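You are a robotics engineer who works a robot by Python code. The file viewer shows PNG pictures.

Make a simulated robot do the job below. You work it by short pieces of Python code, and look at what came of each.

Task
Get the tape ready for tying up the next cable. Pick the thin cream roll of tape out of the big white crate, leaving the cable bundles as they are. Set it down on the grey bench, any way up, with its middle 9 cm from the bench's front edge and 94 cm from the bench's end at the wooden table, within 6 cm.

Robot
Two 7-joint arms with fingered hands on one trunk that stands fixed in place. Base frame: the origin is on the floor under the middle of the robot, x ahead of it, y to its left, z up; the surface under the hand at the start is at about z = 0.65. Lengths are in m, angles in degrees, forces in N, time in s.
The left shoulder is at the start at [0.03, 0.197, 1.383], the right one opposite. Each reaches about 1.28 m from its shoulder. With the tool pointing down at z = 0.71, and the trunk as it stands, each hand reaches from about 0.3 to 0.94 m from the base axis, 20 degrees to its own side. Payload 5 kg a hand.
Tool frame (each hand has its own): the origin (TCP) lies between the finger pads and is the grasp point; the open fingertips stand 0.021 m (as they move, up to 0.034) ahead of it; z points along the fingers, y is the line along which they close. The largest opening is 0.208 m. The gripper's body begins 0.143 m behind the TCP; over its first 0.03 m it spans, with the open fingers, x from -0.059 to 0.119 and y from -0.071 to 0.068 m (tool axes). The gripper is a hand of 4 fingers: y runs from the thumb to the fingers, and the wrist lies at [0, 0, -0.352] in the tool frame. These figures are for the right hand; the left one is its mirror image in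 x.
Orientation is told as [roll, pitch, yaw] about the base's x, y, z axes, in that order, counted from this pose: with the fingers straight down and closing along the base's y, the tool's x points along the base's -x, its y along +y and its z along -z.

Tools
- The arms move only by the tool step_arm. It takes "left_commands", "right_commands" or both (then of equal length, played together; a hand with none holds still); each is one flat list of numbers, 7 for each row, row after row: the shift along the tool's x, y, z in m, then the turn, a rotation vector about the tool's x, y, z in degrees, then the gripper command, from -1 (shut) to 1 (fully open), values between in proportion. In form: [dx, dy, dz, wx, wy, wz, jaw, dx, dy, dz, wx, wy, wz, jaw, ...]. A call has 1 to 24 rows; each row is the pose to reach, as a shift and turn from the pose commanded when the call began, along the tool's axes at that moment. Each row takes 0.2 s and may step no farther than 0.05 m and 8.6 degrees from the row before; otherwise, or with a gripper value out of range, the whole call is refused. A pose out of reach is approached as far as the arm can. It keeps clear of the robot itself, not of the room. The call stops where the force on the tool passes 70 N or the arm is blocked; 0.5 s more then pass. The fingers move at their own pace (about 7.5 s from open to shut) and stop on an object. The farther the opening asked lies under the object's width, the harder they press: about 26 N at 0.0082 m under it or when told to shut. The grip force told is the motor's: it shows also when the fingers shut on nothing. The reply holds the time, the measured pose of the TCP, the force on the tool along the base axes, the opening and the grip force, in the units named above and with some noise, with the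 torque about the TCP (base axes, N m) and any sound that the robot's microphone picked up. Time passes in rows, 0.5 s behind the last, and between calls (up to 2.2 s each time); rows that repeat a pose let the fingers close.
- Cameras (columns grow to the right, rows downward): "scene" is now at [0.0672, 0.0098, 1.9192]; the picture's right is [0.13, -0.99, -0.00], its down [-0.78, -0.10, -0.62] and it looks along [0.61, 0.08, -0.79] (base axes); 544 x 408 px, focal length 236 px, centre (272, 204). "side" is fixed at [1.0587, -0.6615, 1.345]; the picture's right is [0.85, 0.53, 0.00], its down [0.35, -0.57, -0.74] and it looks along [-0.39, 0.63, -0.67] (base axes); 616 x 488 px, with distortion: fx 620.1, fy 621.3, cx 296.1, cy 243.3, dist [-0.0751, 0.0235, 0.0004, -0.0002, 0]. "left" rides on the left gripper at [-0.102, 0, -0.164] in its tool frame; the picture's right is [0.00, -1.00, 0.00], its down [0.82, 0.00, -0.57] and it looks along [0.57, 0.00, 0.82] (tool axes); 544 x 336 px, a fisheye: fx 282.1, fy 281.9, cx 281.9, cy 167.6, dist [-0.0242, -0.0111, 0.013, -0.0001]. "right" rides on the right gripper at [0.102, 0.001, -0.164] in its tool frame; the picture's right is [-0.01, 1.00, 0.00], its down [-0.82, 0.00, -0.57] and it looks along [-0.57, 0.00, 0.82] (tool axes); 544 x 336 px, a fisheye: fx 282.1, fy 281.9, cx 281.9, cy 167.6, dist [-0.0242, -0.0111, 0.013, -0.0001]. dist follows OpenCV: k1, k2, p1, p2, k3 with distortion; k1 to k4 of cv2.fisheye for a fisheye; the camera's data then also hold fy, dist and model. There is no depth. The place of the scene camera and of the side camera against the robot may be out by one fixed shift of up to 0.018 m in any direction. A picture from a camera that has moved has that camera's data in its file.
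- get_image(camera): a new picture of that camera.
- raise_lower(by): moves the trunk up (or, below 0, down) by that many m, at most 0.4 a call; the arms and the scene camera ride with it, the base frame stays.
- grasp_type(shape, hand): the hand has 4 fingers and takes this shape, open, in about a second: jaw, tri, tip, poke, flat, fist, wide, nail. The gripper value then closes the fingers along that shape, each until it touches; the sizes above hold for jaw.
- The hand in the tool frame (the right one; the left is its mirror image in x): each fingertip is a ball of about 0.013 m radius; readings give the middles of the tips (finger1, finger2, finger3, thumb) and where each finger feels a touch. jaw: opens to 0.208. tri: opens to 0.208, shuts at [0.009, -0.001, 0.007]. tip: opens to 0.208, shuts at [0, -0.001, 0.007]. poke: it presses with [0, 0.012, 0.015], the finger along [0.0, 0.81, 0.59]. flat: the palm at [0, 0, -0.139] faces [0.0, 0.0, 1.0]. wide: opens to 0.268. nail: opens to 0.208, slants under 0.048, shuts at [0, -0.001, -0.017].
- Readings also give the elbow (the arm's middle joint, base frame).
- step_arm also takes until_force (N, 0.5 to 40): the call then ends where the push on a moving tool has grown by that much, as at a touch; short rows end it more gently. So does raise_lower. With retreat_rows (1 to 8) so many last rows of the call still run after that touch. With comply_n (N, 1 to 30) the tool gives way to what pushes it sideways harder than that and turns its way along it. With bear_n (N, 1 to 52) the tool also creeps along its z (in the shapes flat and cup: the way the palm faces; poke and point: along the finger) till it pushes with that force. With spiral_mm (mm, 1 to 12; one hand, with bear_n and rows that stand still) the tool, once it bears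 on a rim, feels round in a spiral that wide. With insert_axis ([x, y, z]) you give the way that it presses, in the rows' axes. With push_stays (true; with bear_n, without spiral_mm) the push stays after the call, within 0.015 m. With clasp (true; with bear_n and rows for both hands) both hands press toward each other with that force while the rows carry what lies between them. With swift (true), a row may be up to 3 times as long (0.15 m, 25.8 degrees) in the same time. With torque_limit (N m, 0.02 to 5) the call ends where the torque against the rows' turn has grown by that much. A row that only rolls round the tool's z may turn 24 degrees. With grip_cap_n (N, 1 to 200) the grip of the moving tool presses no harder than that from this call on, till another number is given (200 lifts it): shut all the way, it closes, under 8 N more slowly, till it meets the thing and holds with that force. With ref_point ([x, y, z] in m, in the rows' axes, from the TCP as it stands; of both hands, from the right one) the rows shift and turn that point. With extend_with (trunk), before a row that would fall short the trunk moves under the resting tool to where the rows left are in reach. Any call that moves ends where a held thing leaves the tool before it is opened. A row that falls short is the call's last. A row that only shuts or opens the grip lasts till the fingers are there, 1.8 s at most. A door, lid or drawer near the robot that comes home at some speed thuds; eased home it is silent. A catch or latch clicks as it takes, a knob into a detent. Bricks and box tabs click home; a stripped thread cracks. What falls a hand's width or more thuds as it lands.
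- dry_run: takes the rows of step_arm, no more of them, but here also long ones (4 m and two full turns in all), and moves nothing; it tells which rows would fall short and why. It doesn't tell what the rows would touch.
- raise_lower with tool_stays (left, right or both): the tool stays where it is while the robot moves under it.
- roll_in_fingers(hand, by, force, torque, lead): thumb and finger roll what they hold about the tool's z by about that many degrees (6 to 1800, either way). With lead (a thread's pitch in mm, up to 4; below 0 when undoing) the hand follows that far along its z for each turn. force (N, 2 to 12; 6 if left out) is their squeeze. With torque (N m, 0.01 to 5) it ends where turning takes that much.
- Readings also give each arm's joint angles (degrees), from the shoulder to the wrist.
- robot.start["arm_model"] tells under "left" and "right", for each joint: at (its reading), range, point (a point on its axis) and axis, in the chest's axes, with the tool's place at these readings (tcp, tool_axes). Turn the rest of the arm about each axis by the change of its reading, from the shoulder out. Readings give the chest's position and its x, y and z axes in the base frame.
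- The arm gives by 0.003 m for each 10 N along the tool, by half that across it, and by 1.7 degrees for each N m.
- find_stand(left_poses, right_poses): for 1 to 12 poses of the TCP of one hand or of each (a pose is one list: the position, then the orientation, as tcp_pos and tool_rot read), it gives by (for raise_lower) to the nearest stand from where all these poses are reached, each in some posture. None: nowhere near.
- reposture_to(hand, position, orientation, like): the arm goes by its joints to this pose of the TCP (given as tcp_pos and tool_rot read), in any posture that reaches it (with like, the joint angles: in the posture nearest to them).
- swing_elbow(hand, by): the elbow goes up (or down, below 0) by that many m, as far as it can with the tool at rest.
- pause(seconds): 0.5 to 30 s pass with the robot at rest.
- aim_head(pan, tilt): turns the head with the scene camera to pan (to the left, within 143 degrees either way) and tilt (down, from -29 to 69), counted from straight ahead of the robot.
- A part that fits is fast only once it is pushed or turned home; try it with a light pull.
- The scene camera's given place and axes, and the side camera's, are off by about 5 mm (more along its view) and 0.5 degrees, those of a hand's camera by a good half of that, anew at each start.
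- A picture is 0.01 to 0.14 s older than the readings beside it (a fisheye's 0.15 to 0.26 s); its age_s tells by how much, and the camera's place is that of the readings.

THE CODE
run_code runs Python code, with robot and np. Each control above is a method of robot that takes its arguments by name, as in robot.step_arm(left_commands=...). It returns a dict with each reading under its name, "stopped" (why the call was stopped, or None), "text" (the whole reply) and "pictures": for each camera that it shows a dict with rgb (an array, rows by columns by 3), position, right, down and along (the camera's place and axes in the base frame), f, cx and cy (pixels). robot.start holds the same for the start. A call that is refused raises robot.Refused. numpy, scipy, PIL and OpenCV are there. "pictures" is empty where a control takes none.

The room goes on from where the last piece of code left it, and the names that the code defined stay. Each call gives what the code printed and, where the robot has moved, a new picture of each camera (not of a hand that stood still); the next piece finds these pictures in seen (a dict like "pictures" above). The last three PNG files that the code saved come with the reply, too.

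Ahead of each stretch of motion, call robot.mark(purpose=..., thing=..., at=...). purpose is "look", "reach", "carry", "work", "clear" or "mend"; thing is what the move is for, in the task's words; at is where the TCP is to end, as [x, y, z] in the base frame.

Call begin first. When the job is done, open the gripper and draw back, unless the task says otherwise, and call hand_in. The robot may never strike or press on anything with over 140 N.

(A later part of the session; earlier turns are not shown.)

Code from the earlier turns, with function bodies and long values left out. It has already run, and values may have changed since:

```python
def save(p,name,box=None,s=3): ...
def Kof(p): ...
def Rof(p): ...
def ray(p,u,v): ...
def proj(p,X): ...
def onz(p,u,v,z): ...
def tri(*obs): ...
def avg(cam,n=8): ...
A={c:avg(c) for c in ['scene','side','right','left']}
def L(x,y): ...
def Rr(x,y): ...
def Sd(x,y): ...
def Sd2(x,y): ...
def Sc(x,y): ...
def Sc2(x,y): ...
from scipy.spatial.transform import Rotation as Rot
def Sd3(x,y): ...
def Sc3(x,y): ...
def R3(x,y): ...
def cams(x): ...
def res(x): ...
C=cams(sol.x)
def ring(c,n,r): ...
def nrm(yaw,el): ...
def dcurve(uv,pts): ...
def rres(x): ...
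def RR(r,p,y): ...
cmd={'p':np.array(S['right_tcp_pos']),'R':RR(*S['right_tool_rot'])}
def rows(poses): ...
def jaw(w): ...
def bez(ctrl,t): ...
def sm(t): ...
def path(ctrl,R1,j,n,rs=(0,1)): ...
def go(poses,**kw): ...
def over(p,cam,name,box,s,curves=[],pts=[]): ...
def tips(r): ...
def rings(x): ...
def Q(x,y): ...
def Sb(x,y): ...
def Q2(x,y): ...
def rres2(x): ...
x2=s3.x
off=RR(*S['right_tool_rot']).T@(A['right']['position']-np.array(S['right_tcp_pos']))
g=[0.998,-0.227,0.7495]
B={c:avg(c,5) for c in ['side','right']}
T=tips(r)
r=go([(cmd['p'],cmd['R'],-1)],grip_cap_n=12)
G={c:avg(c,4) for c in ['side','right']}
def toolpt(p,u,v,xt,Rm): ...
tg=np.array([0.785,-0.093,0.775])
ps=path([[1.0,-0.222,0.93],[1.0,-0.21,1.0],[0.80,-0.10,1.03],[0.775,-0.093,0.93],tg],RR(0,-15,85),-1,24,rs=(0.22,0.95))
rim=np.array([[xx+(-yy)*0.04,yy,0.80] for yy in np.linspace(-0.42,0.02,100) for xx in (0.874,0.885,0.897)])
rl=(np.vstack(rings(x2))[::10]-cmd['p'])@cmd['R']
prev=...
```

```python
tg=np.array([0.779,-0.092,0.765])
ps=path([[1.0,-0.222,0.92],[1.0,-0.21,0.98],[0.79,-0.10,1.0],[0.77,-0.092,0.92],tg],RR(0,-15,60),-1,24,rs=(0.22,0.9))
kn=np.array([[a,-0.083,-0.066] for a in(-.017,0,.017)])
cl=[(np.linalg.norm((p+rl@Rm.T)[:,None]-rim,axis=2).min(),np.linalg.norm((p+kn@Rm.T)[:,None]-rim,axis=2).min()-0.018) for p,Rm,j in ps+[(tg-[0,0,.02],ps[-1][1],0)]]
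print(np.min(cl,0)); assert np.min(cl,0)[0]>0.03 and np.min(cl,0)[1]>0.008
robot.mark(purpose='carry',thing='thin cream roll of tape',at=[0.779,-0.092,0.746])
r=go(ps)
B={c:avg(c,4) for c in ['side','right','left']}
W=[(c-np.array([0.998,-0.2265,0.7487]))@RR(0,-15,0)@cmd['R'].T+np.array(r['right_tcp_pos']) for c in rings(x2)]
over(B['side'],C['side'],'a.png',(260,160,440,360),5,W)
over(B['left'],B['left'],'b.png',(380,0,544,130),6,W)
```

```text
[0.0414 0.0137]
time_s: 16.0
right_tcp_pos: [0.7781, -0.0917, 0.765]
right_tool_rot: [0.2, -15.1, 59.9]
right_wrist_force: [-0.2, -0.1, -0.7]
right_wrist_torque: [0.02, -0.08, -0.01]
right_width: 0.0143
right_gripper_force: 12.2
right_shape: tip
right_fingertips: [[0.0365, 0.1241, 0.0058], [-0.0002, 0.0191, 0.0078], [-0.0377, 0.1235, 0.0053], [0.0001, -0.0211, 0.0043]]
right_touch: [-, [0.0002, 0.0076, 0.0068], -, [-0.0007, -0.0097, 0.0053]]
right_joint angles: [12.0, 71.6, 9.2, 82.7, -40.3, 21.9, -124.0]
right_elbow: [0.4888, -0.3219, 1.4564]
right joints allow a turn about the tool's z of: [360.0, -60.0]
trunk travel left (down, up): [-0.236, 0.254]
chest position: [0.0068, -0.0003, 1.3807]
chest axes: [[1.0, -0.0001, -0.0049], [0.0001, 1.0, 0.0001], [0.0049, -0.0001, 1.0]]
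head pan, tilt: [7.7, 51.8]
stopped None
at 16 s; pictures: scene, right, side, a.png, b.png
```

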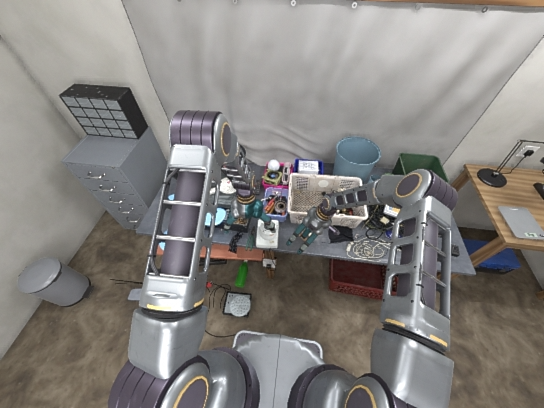

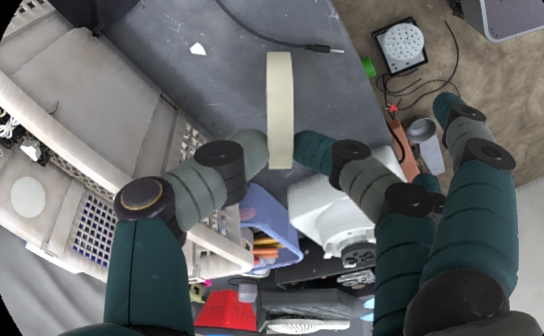

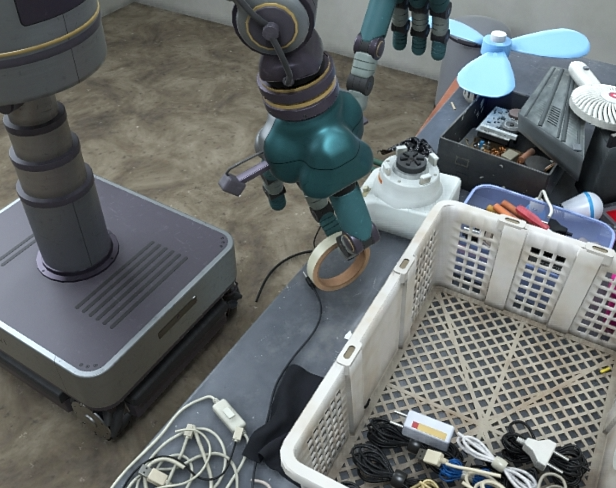

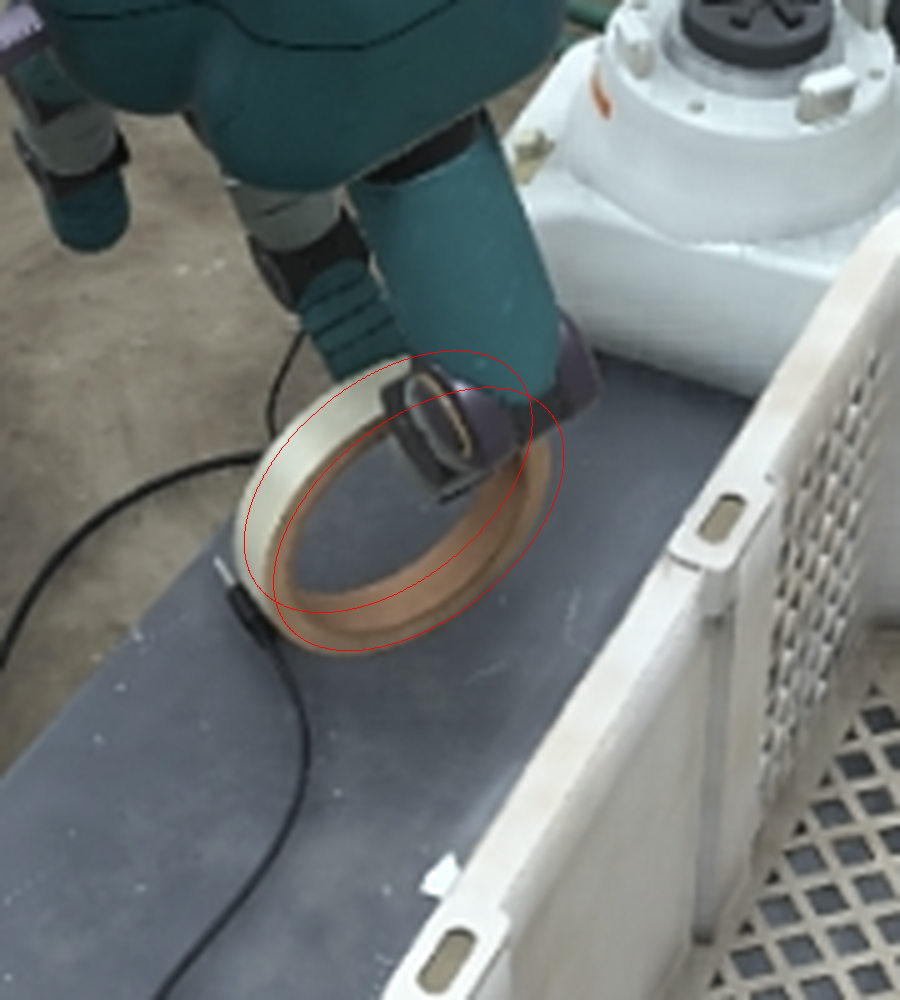

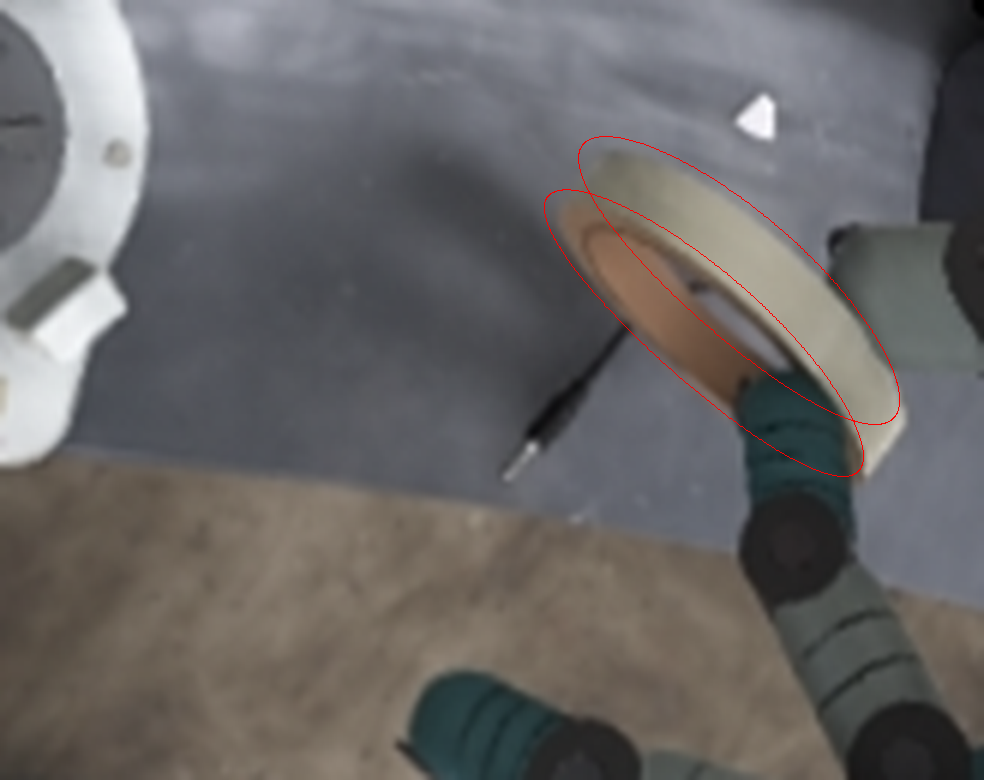

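```python
robot.mark(purpose='carry',thing='thin cream roll of tape',at=[0.780,-0.090,0.745])
zs=[0.761,0.756,0.752,0.7495,0.748,0.7468,0.7456,0.7444,0.7432,0.742,0.7408,0.7396,0.7384]
Rp=cmd['R'].copy()
r=go([([0.780,-0.090,z],Rp,-1) for z in zs],until_force=2)
```

```text
time_s: 18.6
right_tcp_pos: [0.7775, -0.0921, 0.7434]
right_tool_rot: [0.1, -15.2, 60.0]
right_wrist_force: [0.5, 0.3, 0.2]
right_wrist_torque: [0.02, 0.01, 0.01]
right_width: 0.0143
right_gripper_force: 12.3
right_shape: tip
right_fingertips: [[0.0365, 0.1241, 0.0058], [-0.0002, 0.0191, 0.0078], [-0.0377, 0.1235, 0.0053], [0.0001, -0.0211, 0.0043]]
right_touch: [-, [0.0, 0.0077, 0.0065], -, [-0.0006, -0.0097, 0.0048]]
right_joint angles: [12.2, 73.9, 8.9, 80.8, -40.7, 21.4, -124.2]
right_elbow: [0.4932, -0.3164, 1.4383]
right joints allow a turn about the tool's z of: [360.0, -60.0]
trunk travel left (down, up): [-0.235, 0.255]
chest position: [0.0068, -0.0003, 1.3807]
chest axes: [[1.0, 0.0, -0.005], [0.0, 1.0, 0.0001], [0.005, -0.0001, 1.0]]
head pan, tilt: [7.7, 51.8]
stopped in row 11 (right hand): the force on the tool changed by as much as was asked; the commanded pose now lies on the row's line, as far along as the tool got
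stopped stopped in row 11 (right hand): the force on the tool changed by as much as was asked; the commanded pose now lies on the row's line, as far along as the tool got
at 19 s; pictures: scene, right, side
```

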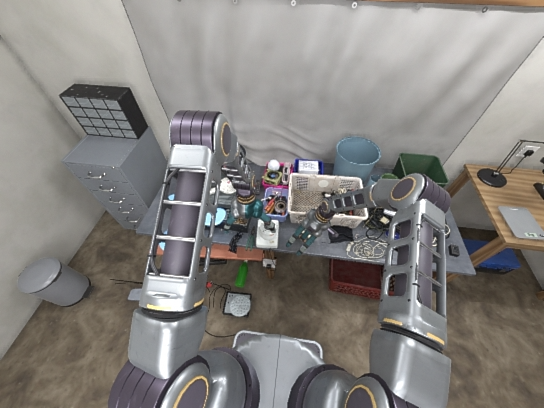

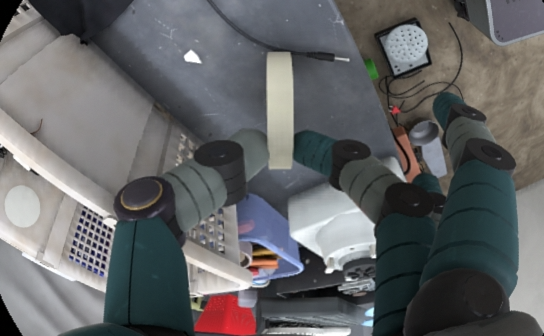

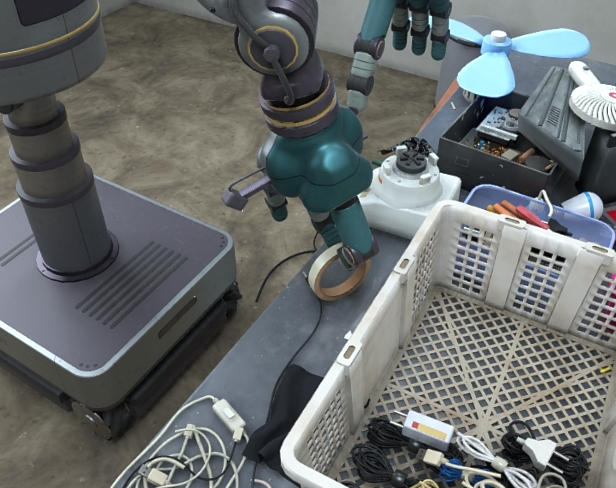

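```python
robot.mark(purpose='clear',thing='thin cream roll of tape',at=[0.745,-0.13,0.89])
r=go([(cmd['p'],cmd['R'],jaw(0.040))])
```

```text
time_s: 20.2
right_tcp_pos: [0.7776, -0.0921, 0.7433]
right_tool_rot: [0.1, -15.2, 60.0]
right_wrist_force: [0.5, 0.8, -0.2]
right_mean force: [0.16, 0.04, 0.18]
right_wrist_torque: [-0.01, 0.0, 0.01]
right_width: 0.0404
right_gripper_force: 0.1
right_shape: tip
right_fingertips: [[0.0362, 0.1632, -0.0207], [-0.0003, 0.0321, 0.0083], [-0.0371, 0.1639, -0.0198], [0.0002, -0.0342, 0.0054]]
right_joint angles: [12.2, 73.9, 9.0, 80.8, -40.7, 21.4, -124.2]
right_elbow: [0.4932, -0.3164, 1.4383]
right joints allow a turn about the tool's z of: [360.0, -60.0]
trunk travel left (down, up): [-0.235, 0.255]
chest position: [0.0068, -0.0003, 1.3807]
chest axes: [[1.0, 0.0, -0.005], [0.0, 1.0, 0.0001], [0.005, -0.0001, 1.0]]
head pan, tilt: [7.7, 51.8]
stopped None
at 20 s; pictures: scene, right, side
```

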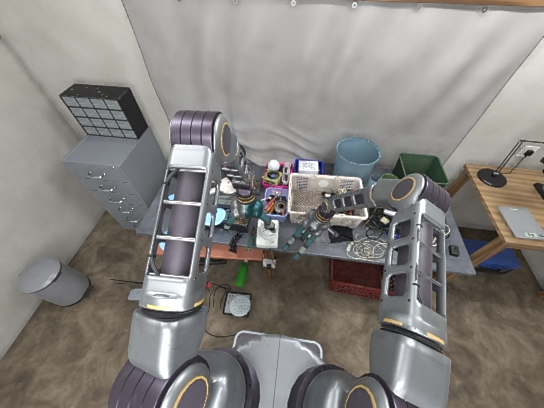

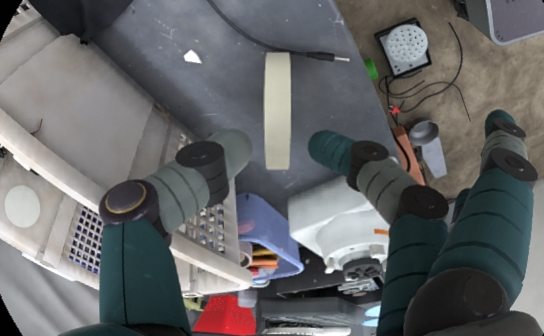

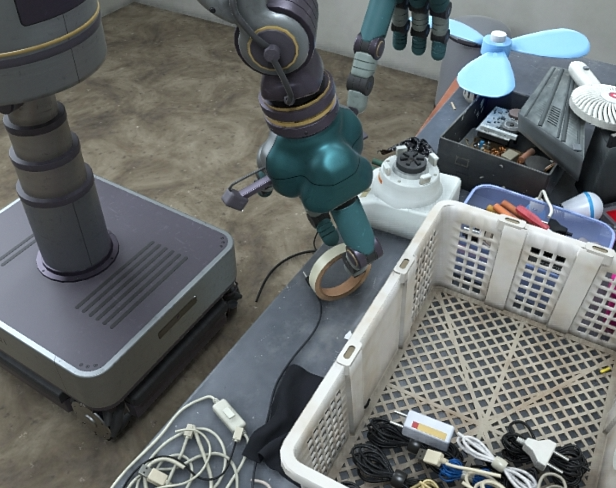

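```python
before=avg('side',4)
end=np.array([0.745,-0.14,0.90])
robot.mark(purpose='clear',thing='thin cream roll of tape',at=list(end))
ps=path([cmd['p']+[-0.005,-0.009,0.085],end],cmd['R'],0,12)
ps=[(p,Rm,jaw(0.040) if p[2]<0.78 else jaw(0.09)) for p,Rm,j in ps]
r=go(ps)
E={c:avg(c,5) for c in ['side','right','left']}
save(np.hstack([before['rgb'][220:330,280:400],E['side']['rgb'][220:330,280:400]]),'a.png',None,6)
save(np.hstack([A['side']['rgb'][180:,240:],E['side']['rgb'][180:,240:]]),'b.png',None,2)
xe=np.r_[0.781,-0.090,0.697,np.radians(60),0,x2[5:]]
over(E['left'],E['left'],'c.png',(380,0,544,130),5,rings(xe))
print(proj(C['side'],xe[:3]))
```

```text
time_s: 23.3
right_tcp_pos: [0.7441, -0.1376, 0.9004]
right_tool_rot: [0.1, -15.2, 60.0]
right_wrist_force: [-0.2, -0.1, 0.5]
right_wrist_torque: [0.0, 0.02, -0.04]
right_width: 0.0888
right_gripper_force: 0.0
right_shape: tip
right_fingertips: [[0.0367, 0.1645, -0.0187], [-0.0003, 0.0568, 0.0077], [-0.037, 0.164, -0.0188], [0.0003, -0.0601, 0.0047]]
right_joint angles: [14.9, 55.3, 12.7, 96.4, -39.6, 25.5, -124.2]
right_elbow: [0.4363, -0.3722, 1.5723]
right joints allow a turn about the tool's z of: [360.0, -60.0]
trunk travel left (down, up): [-0.235, 0.255]
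chest position: [0.0066, -0.0006, 1.3807]
chest axes: [[1.0, -0.0001, -0.0048], [0.0001, 1.0, 0.0003], [0.0048, -0.0003, 1.0]]
head pan, tilt: [7.7, 51.8]
stopped None
[[340.2531 270.004 ]]
at 23 s; pictures: scene, right, side, a.png, b.png, c.png
```

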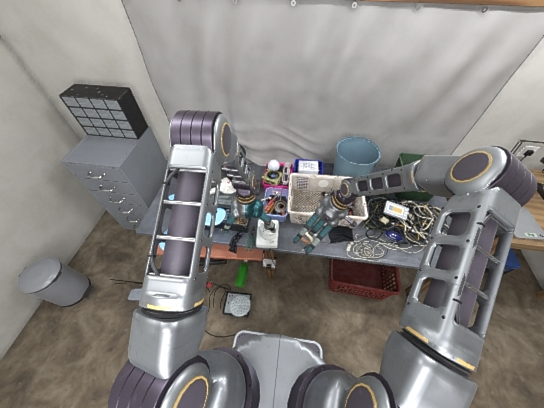

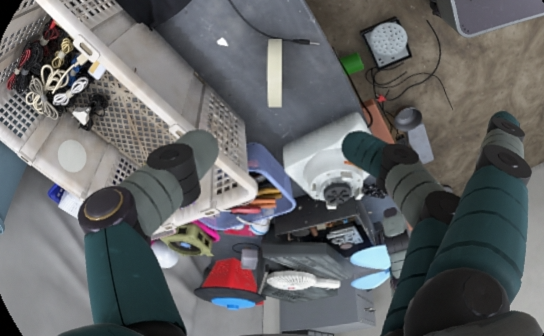

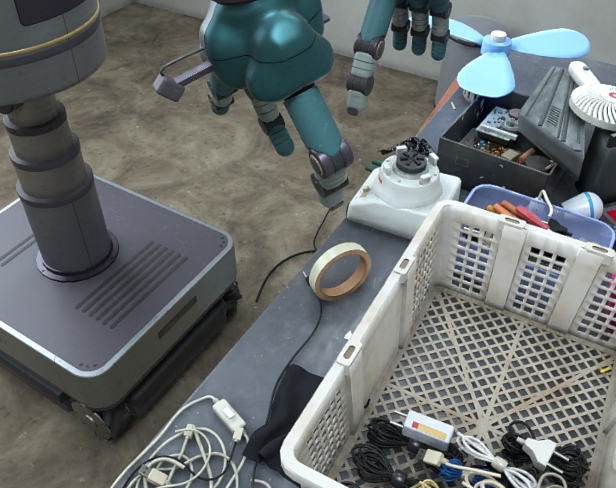

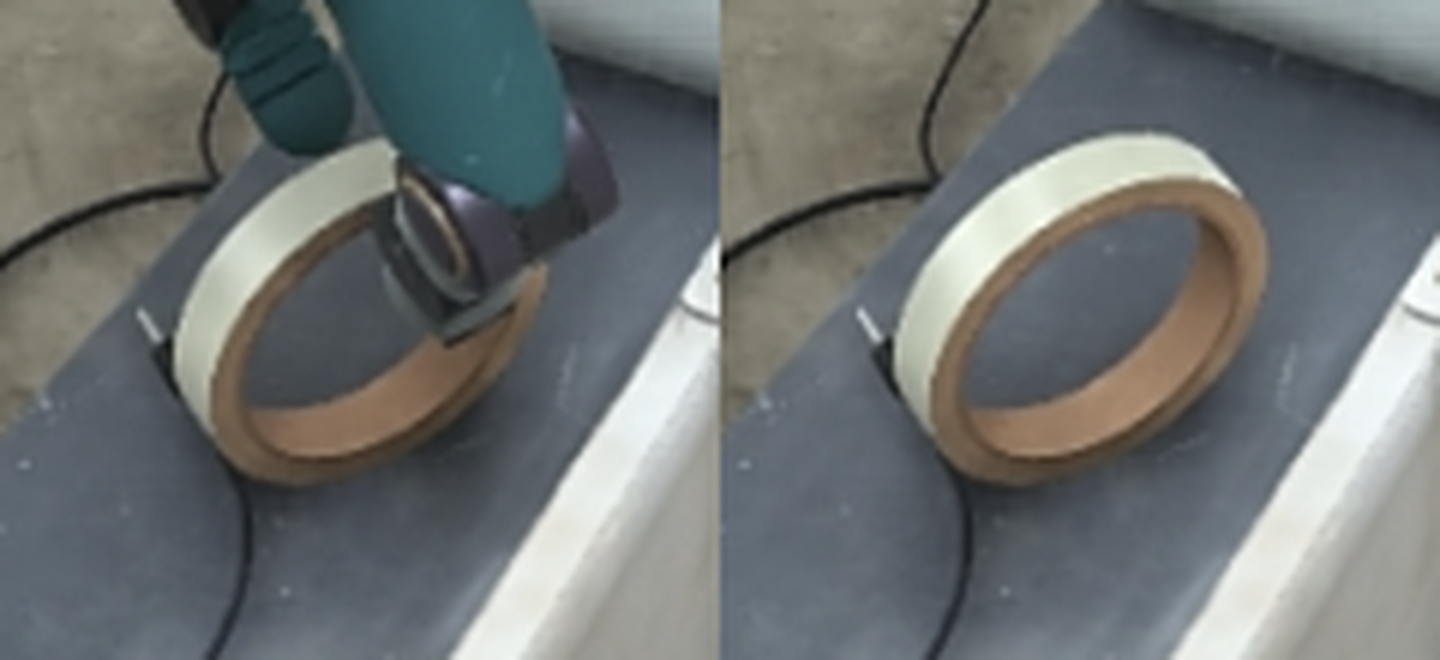

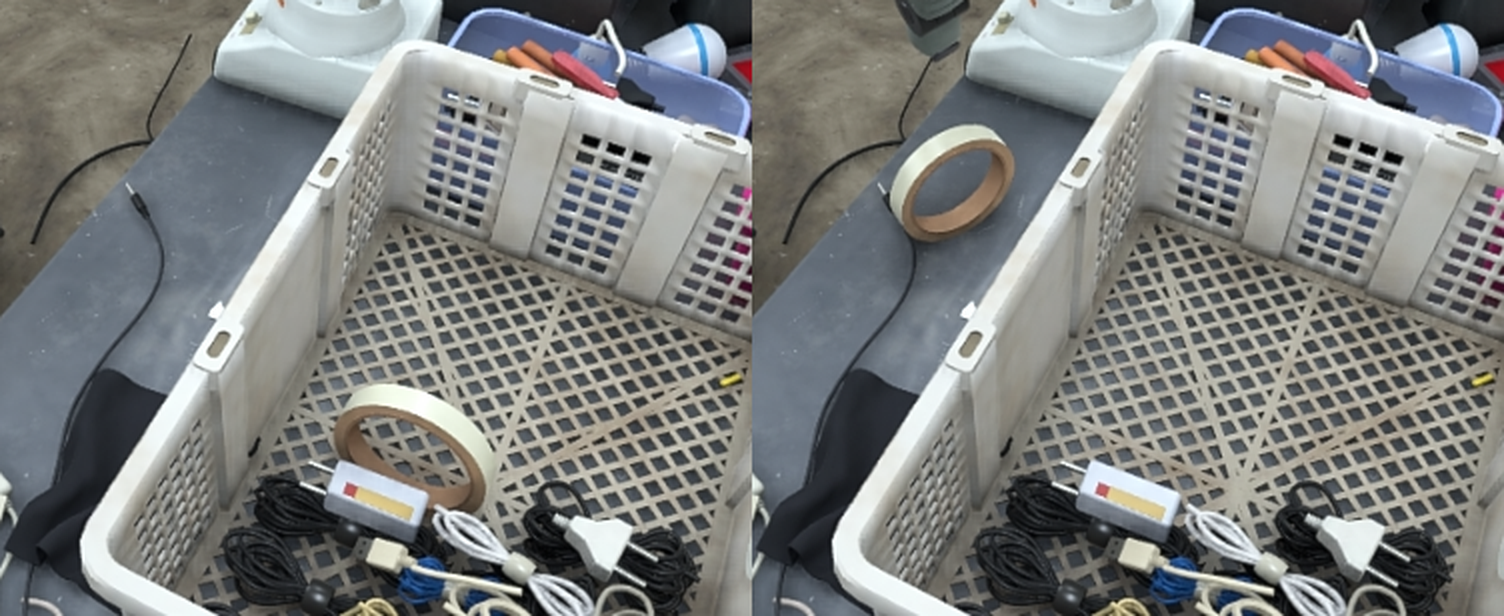

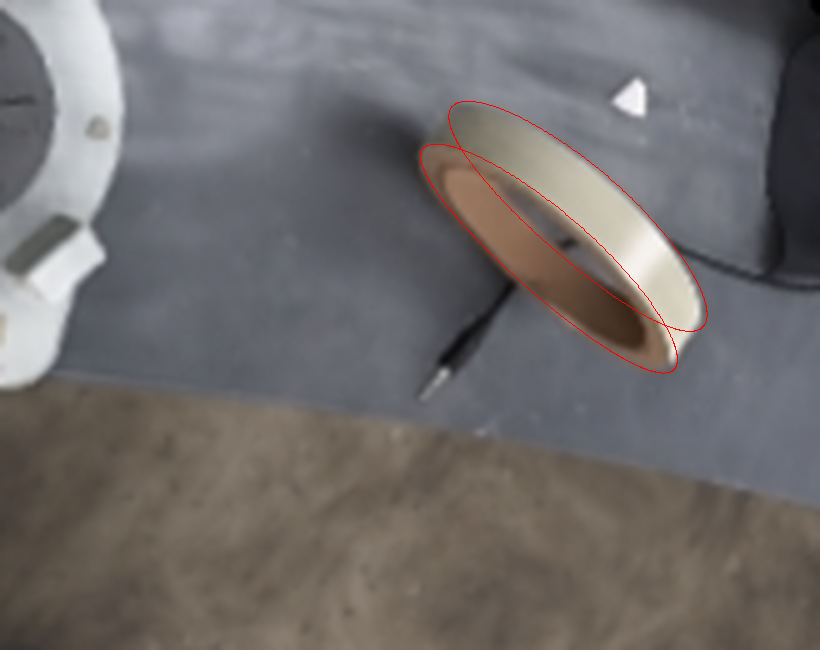

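Request:
hand_in()

```text
Handed in.
```

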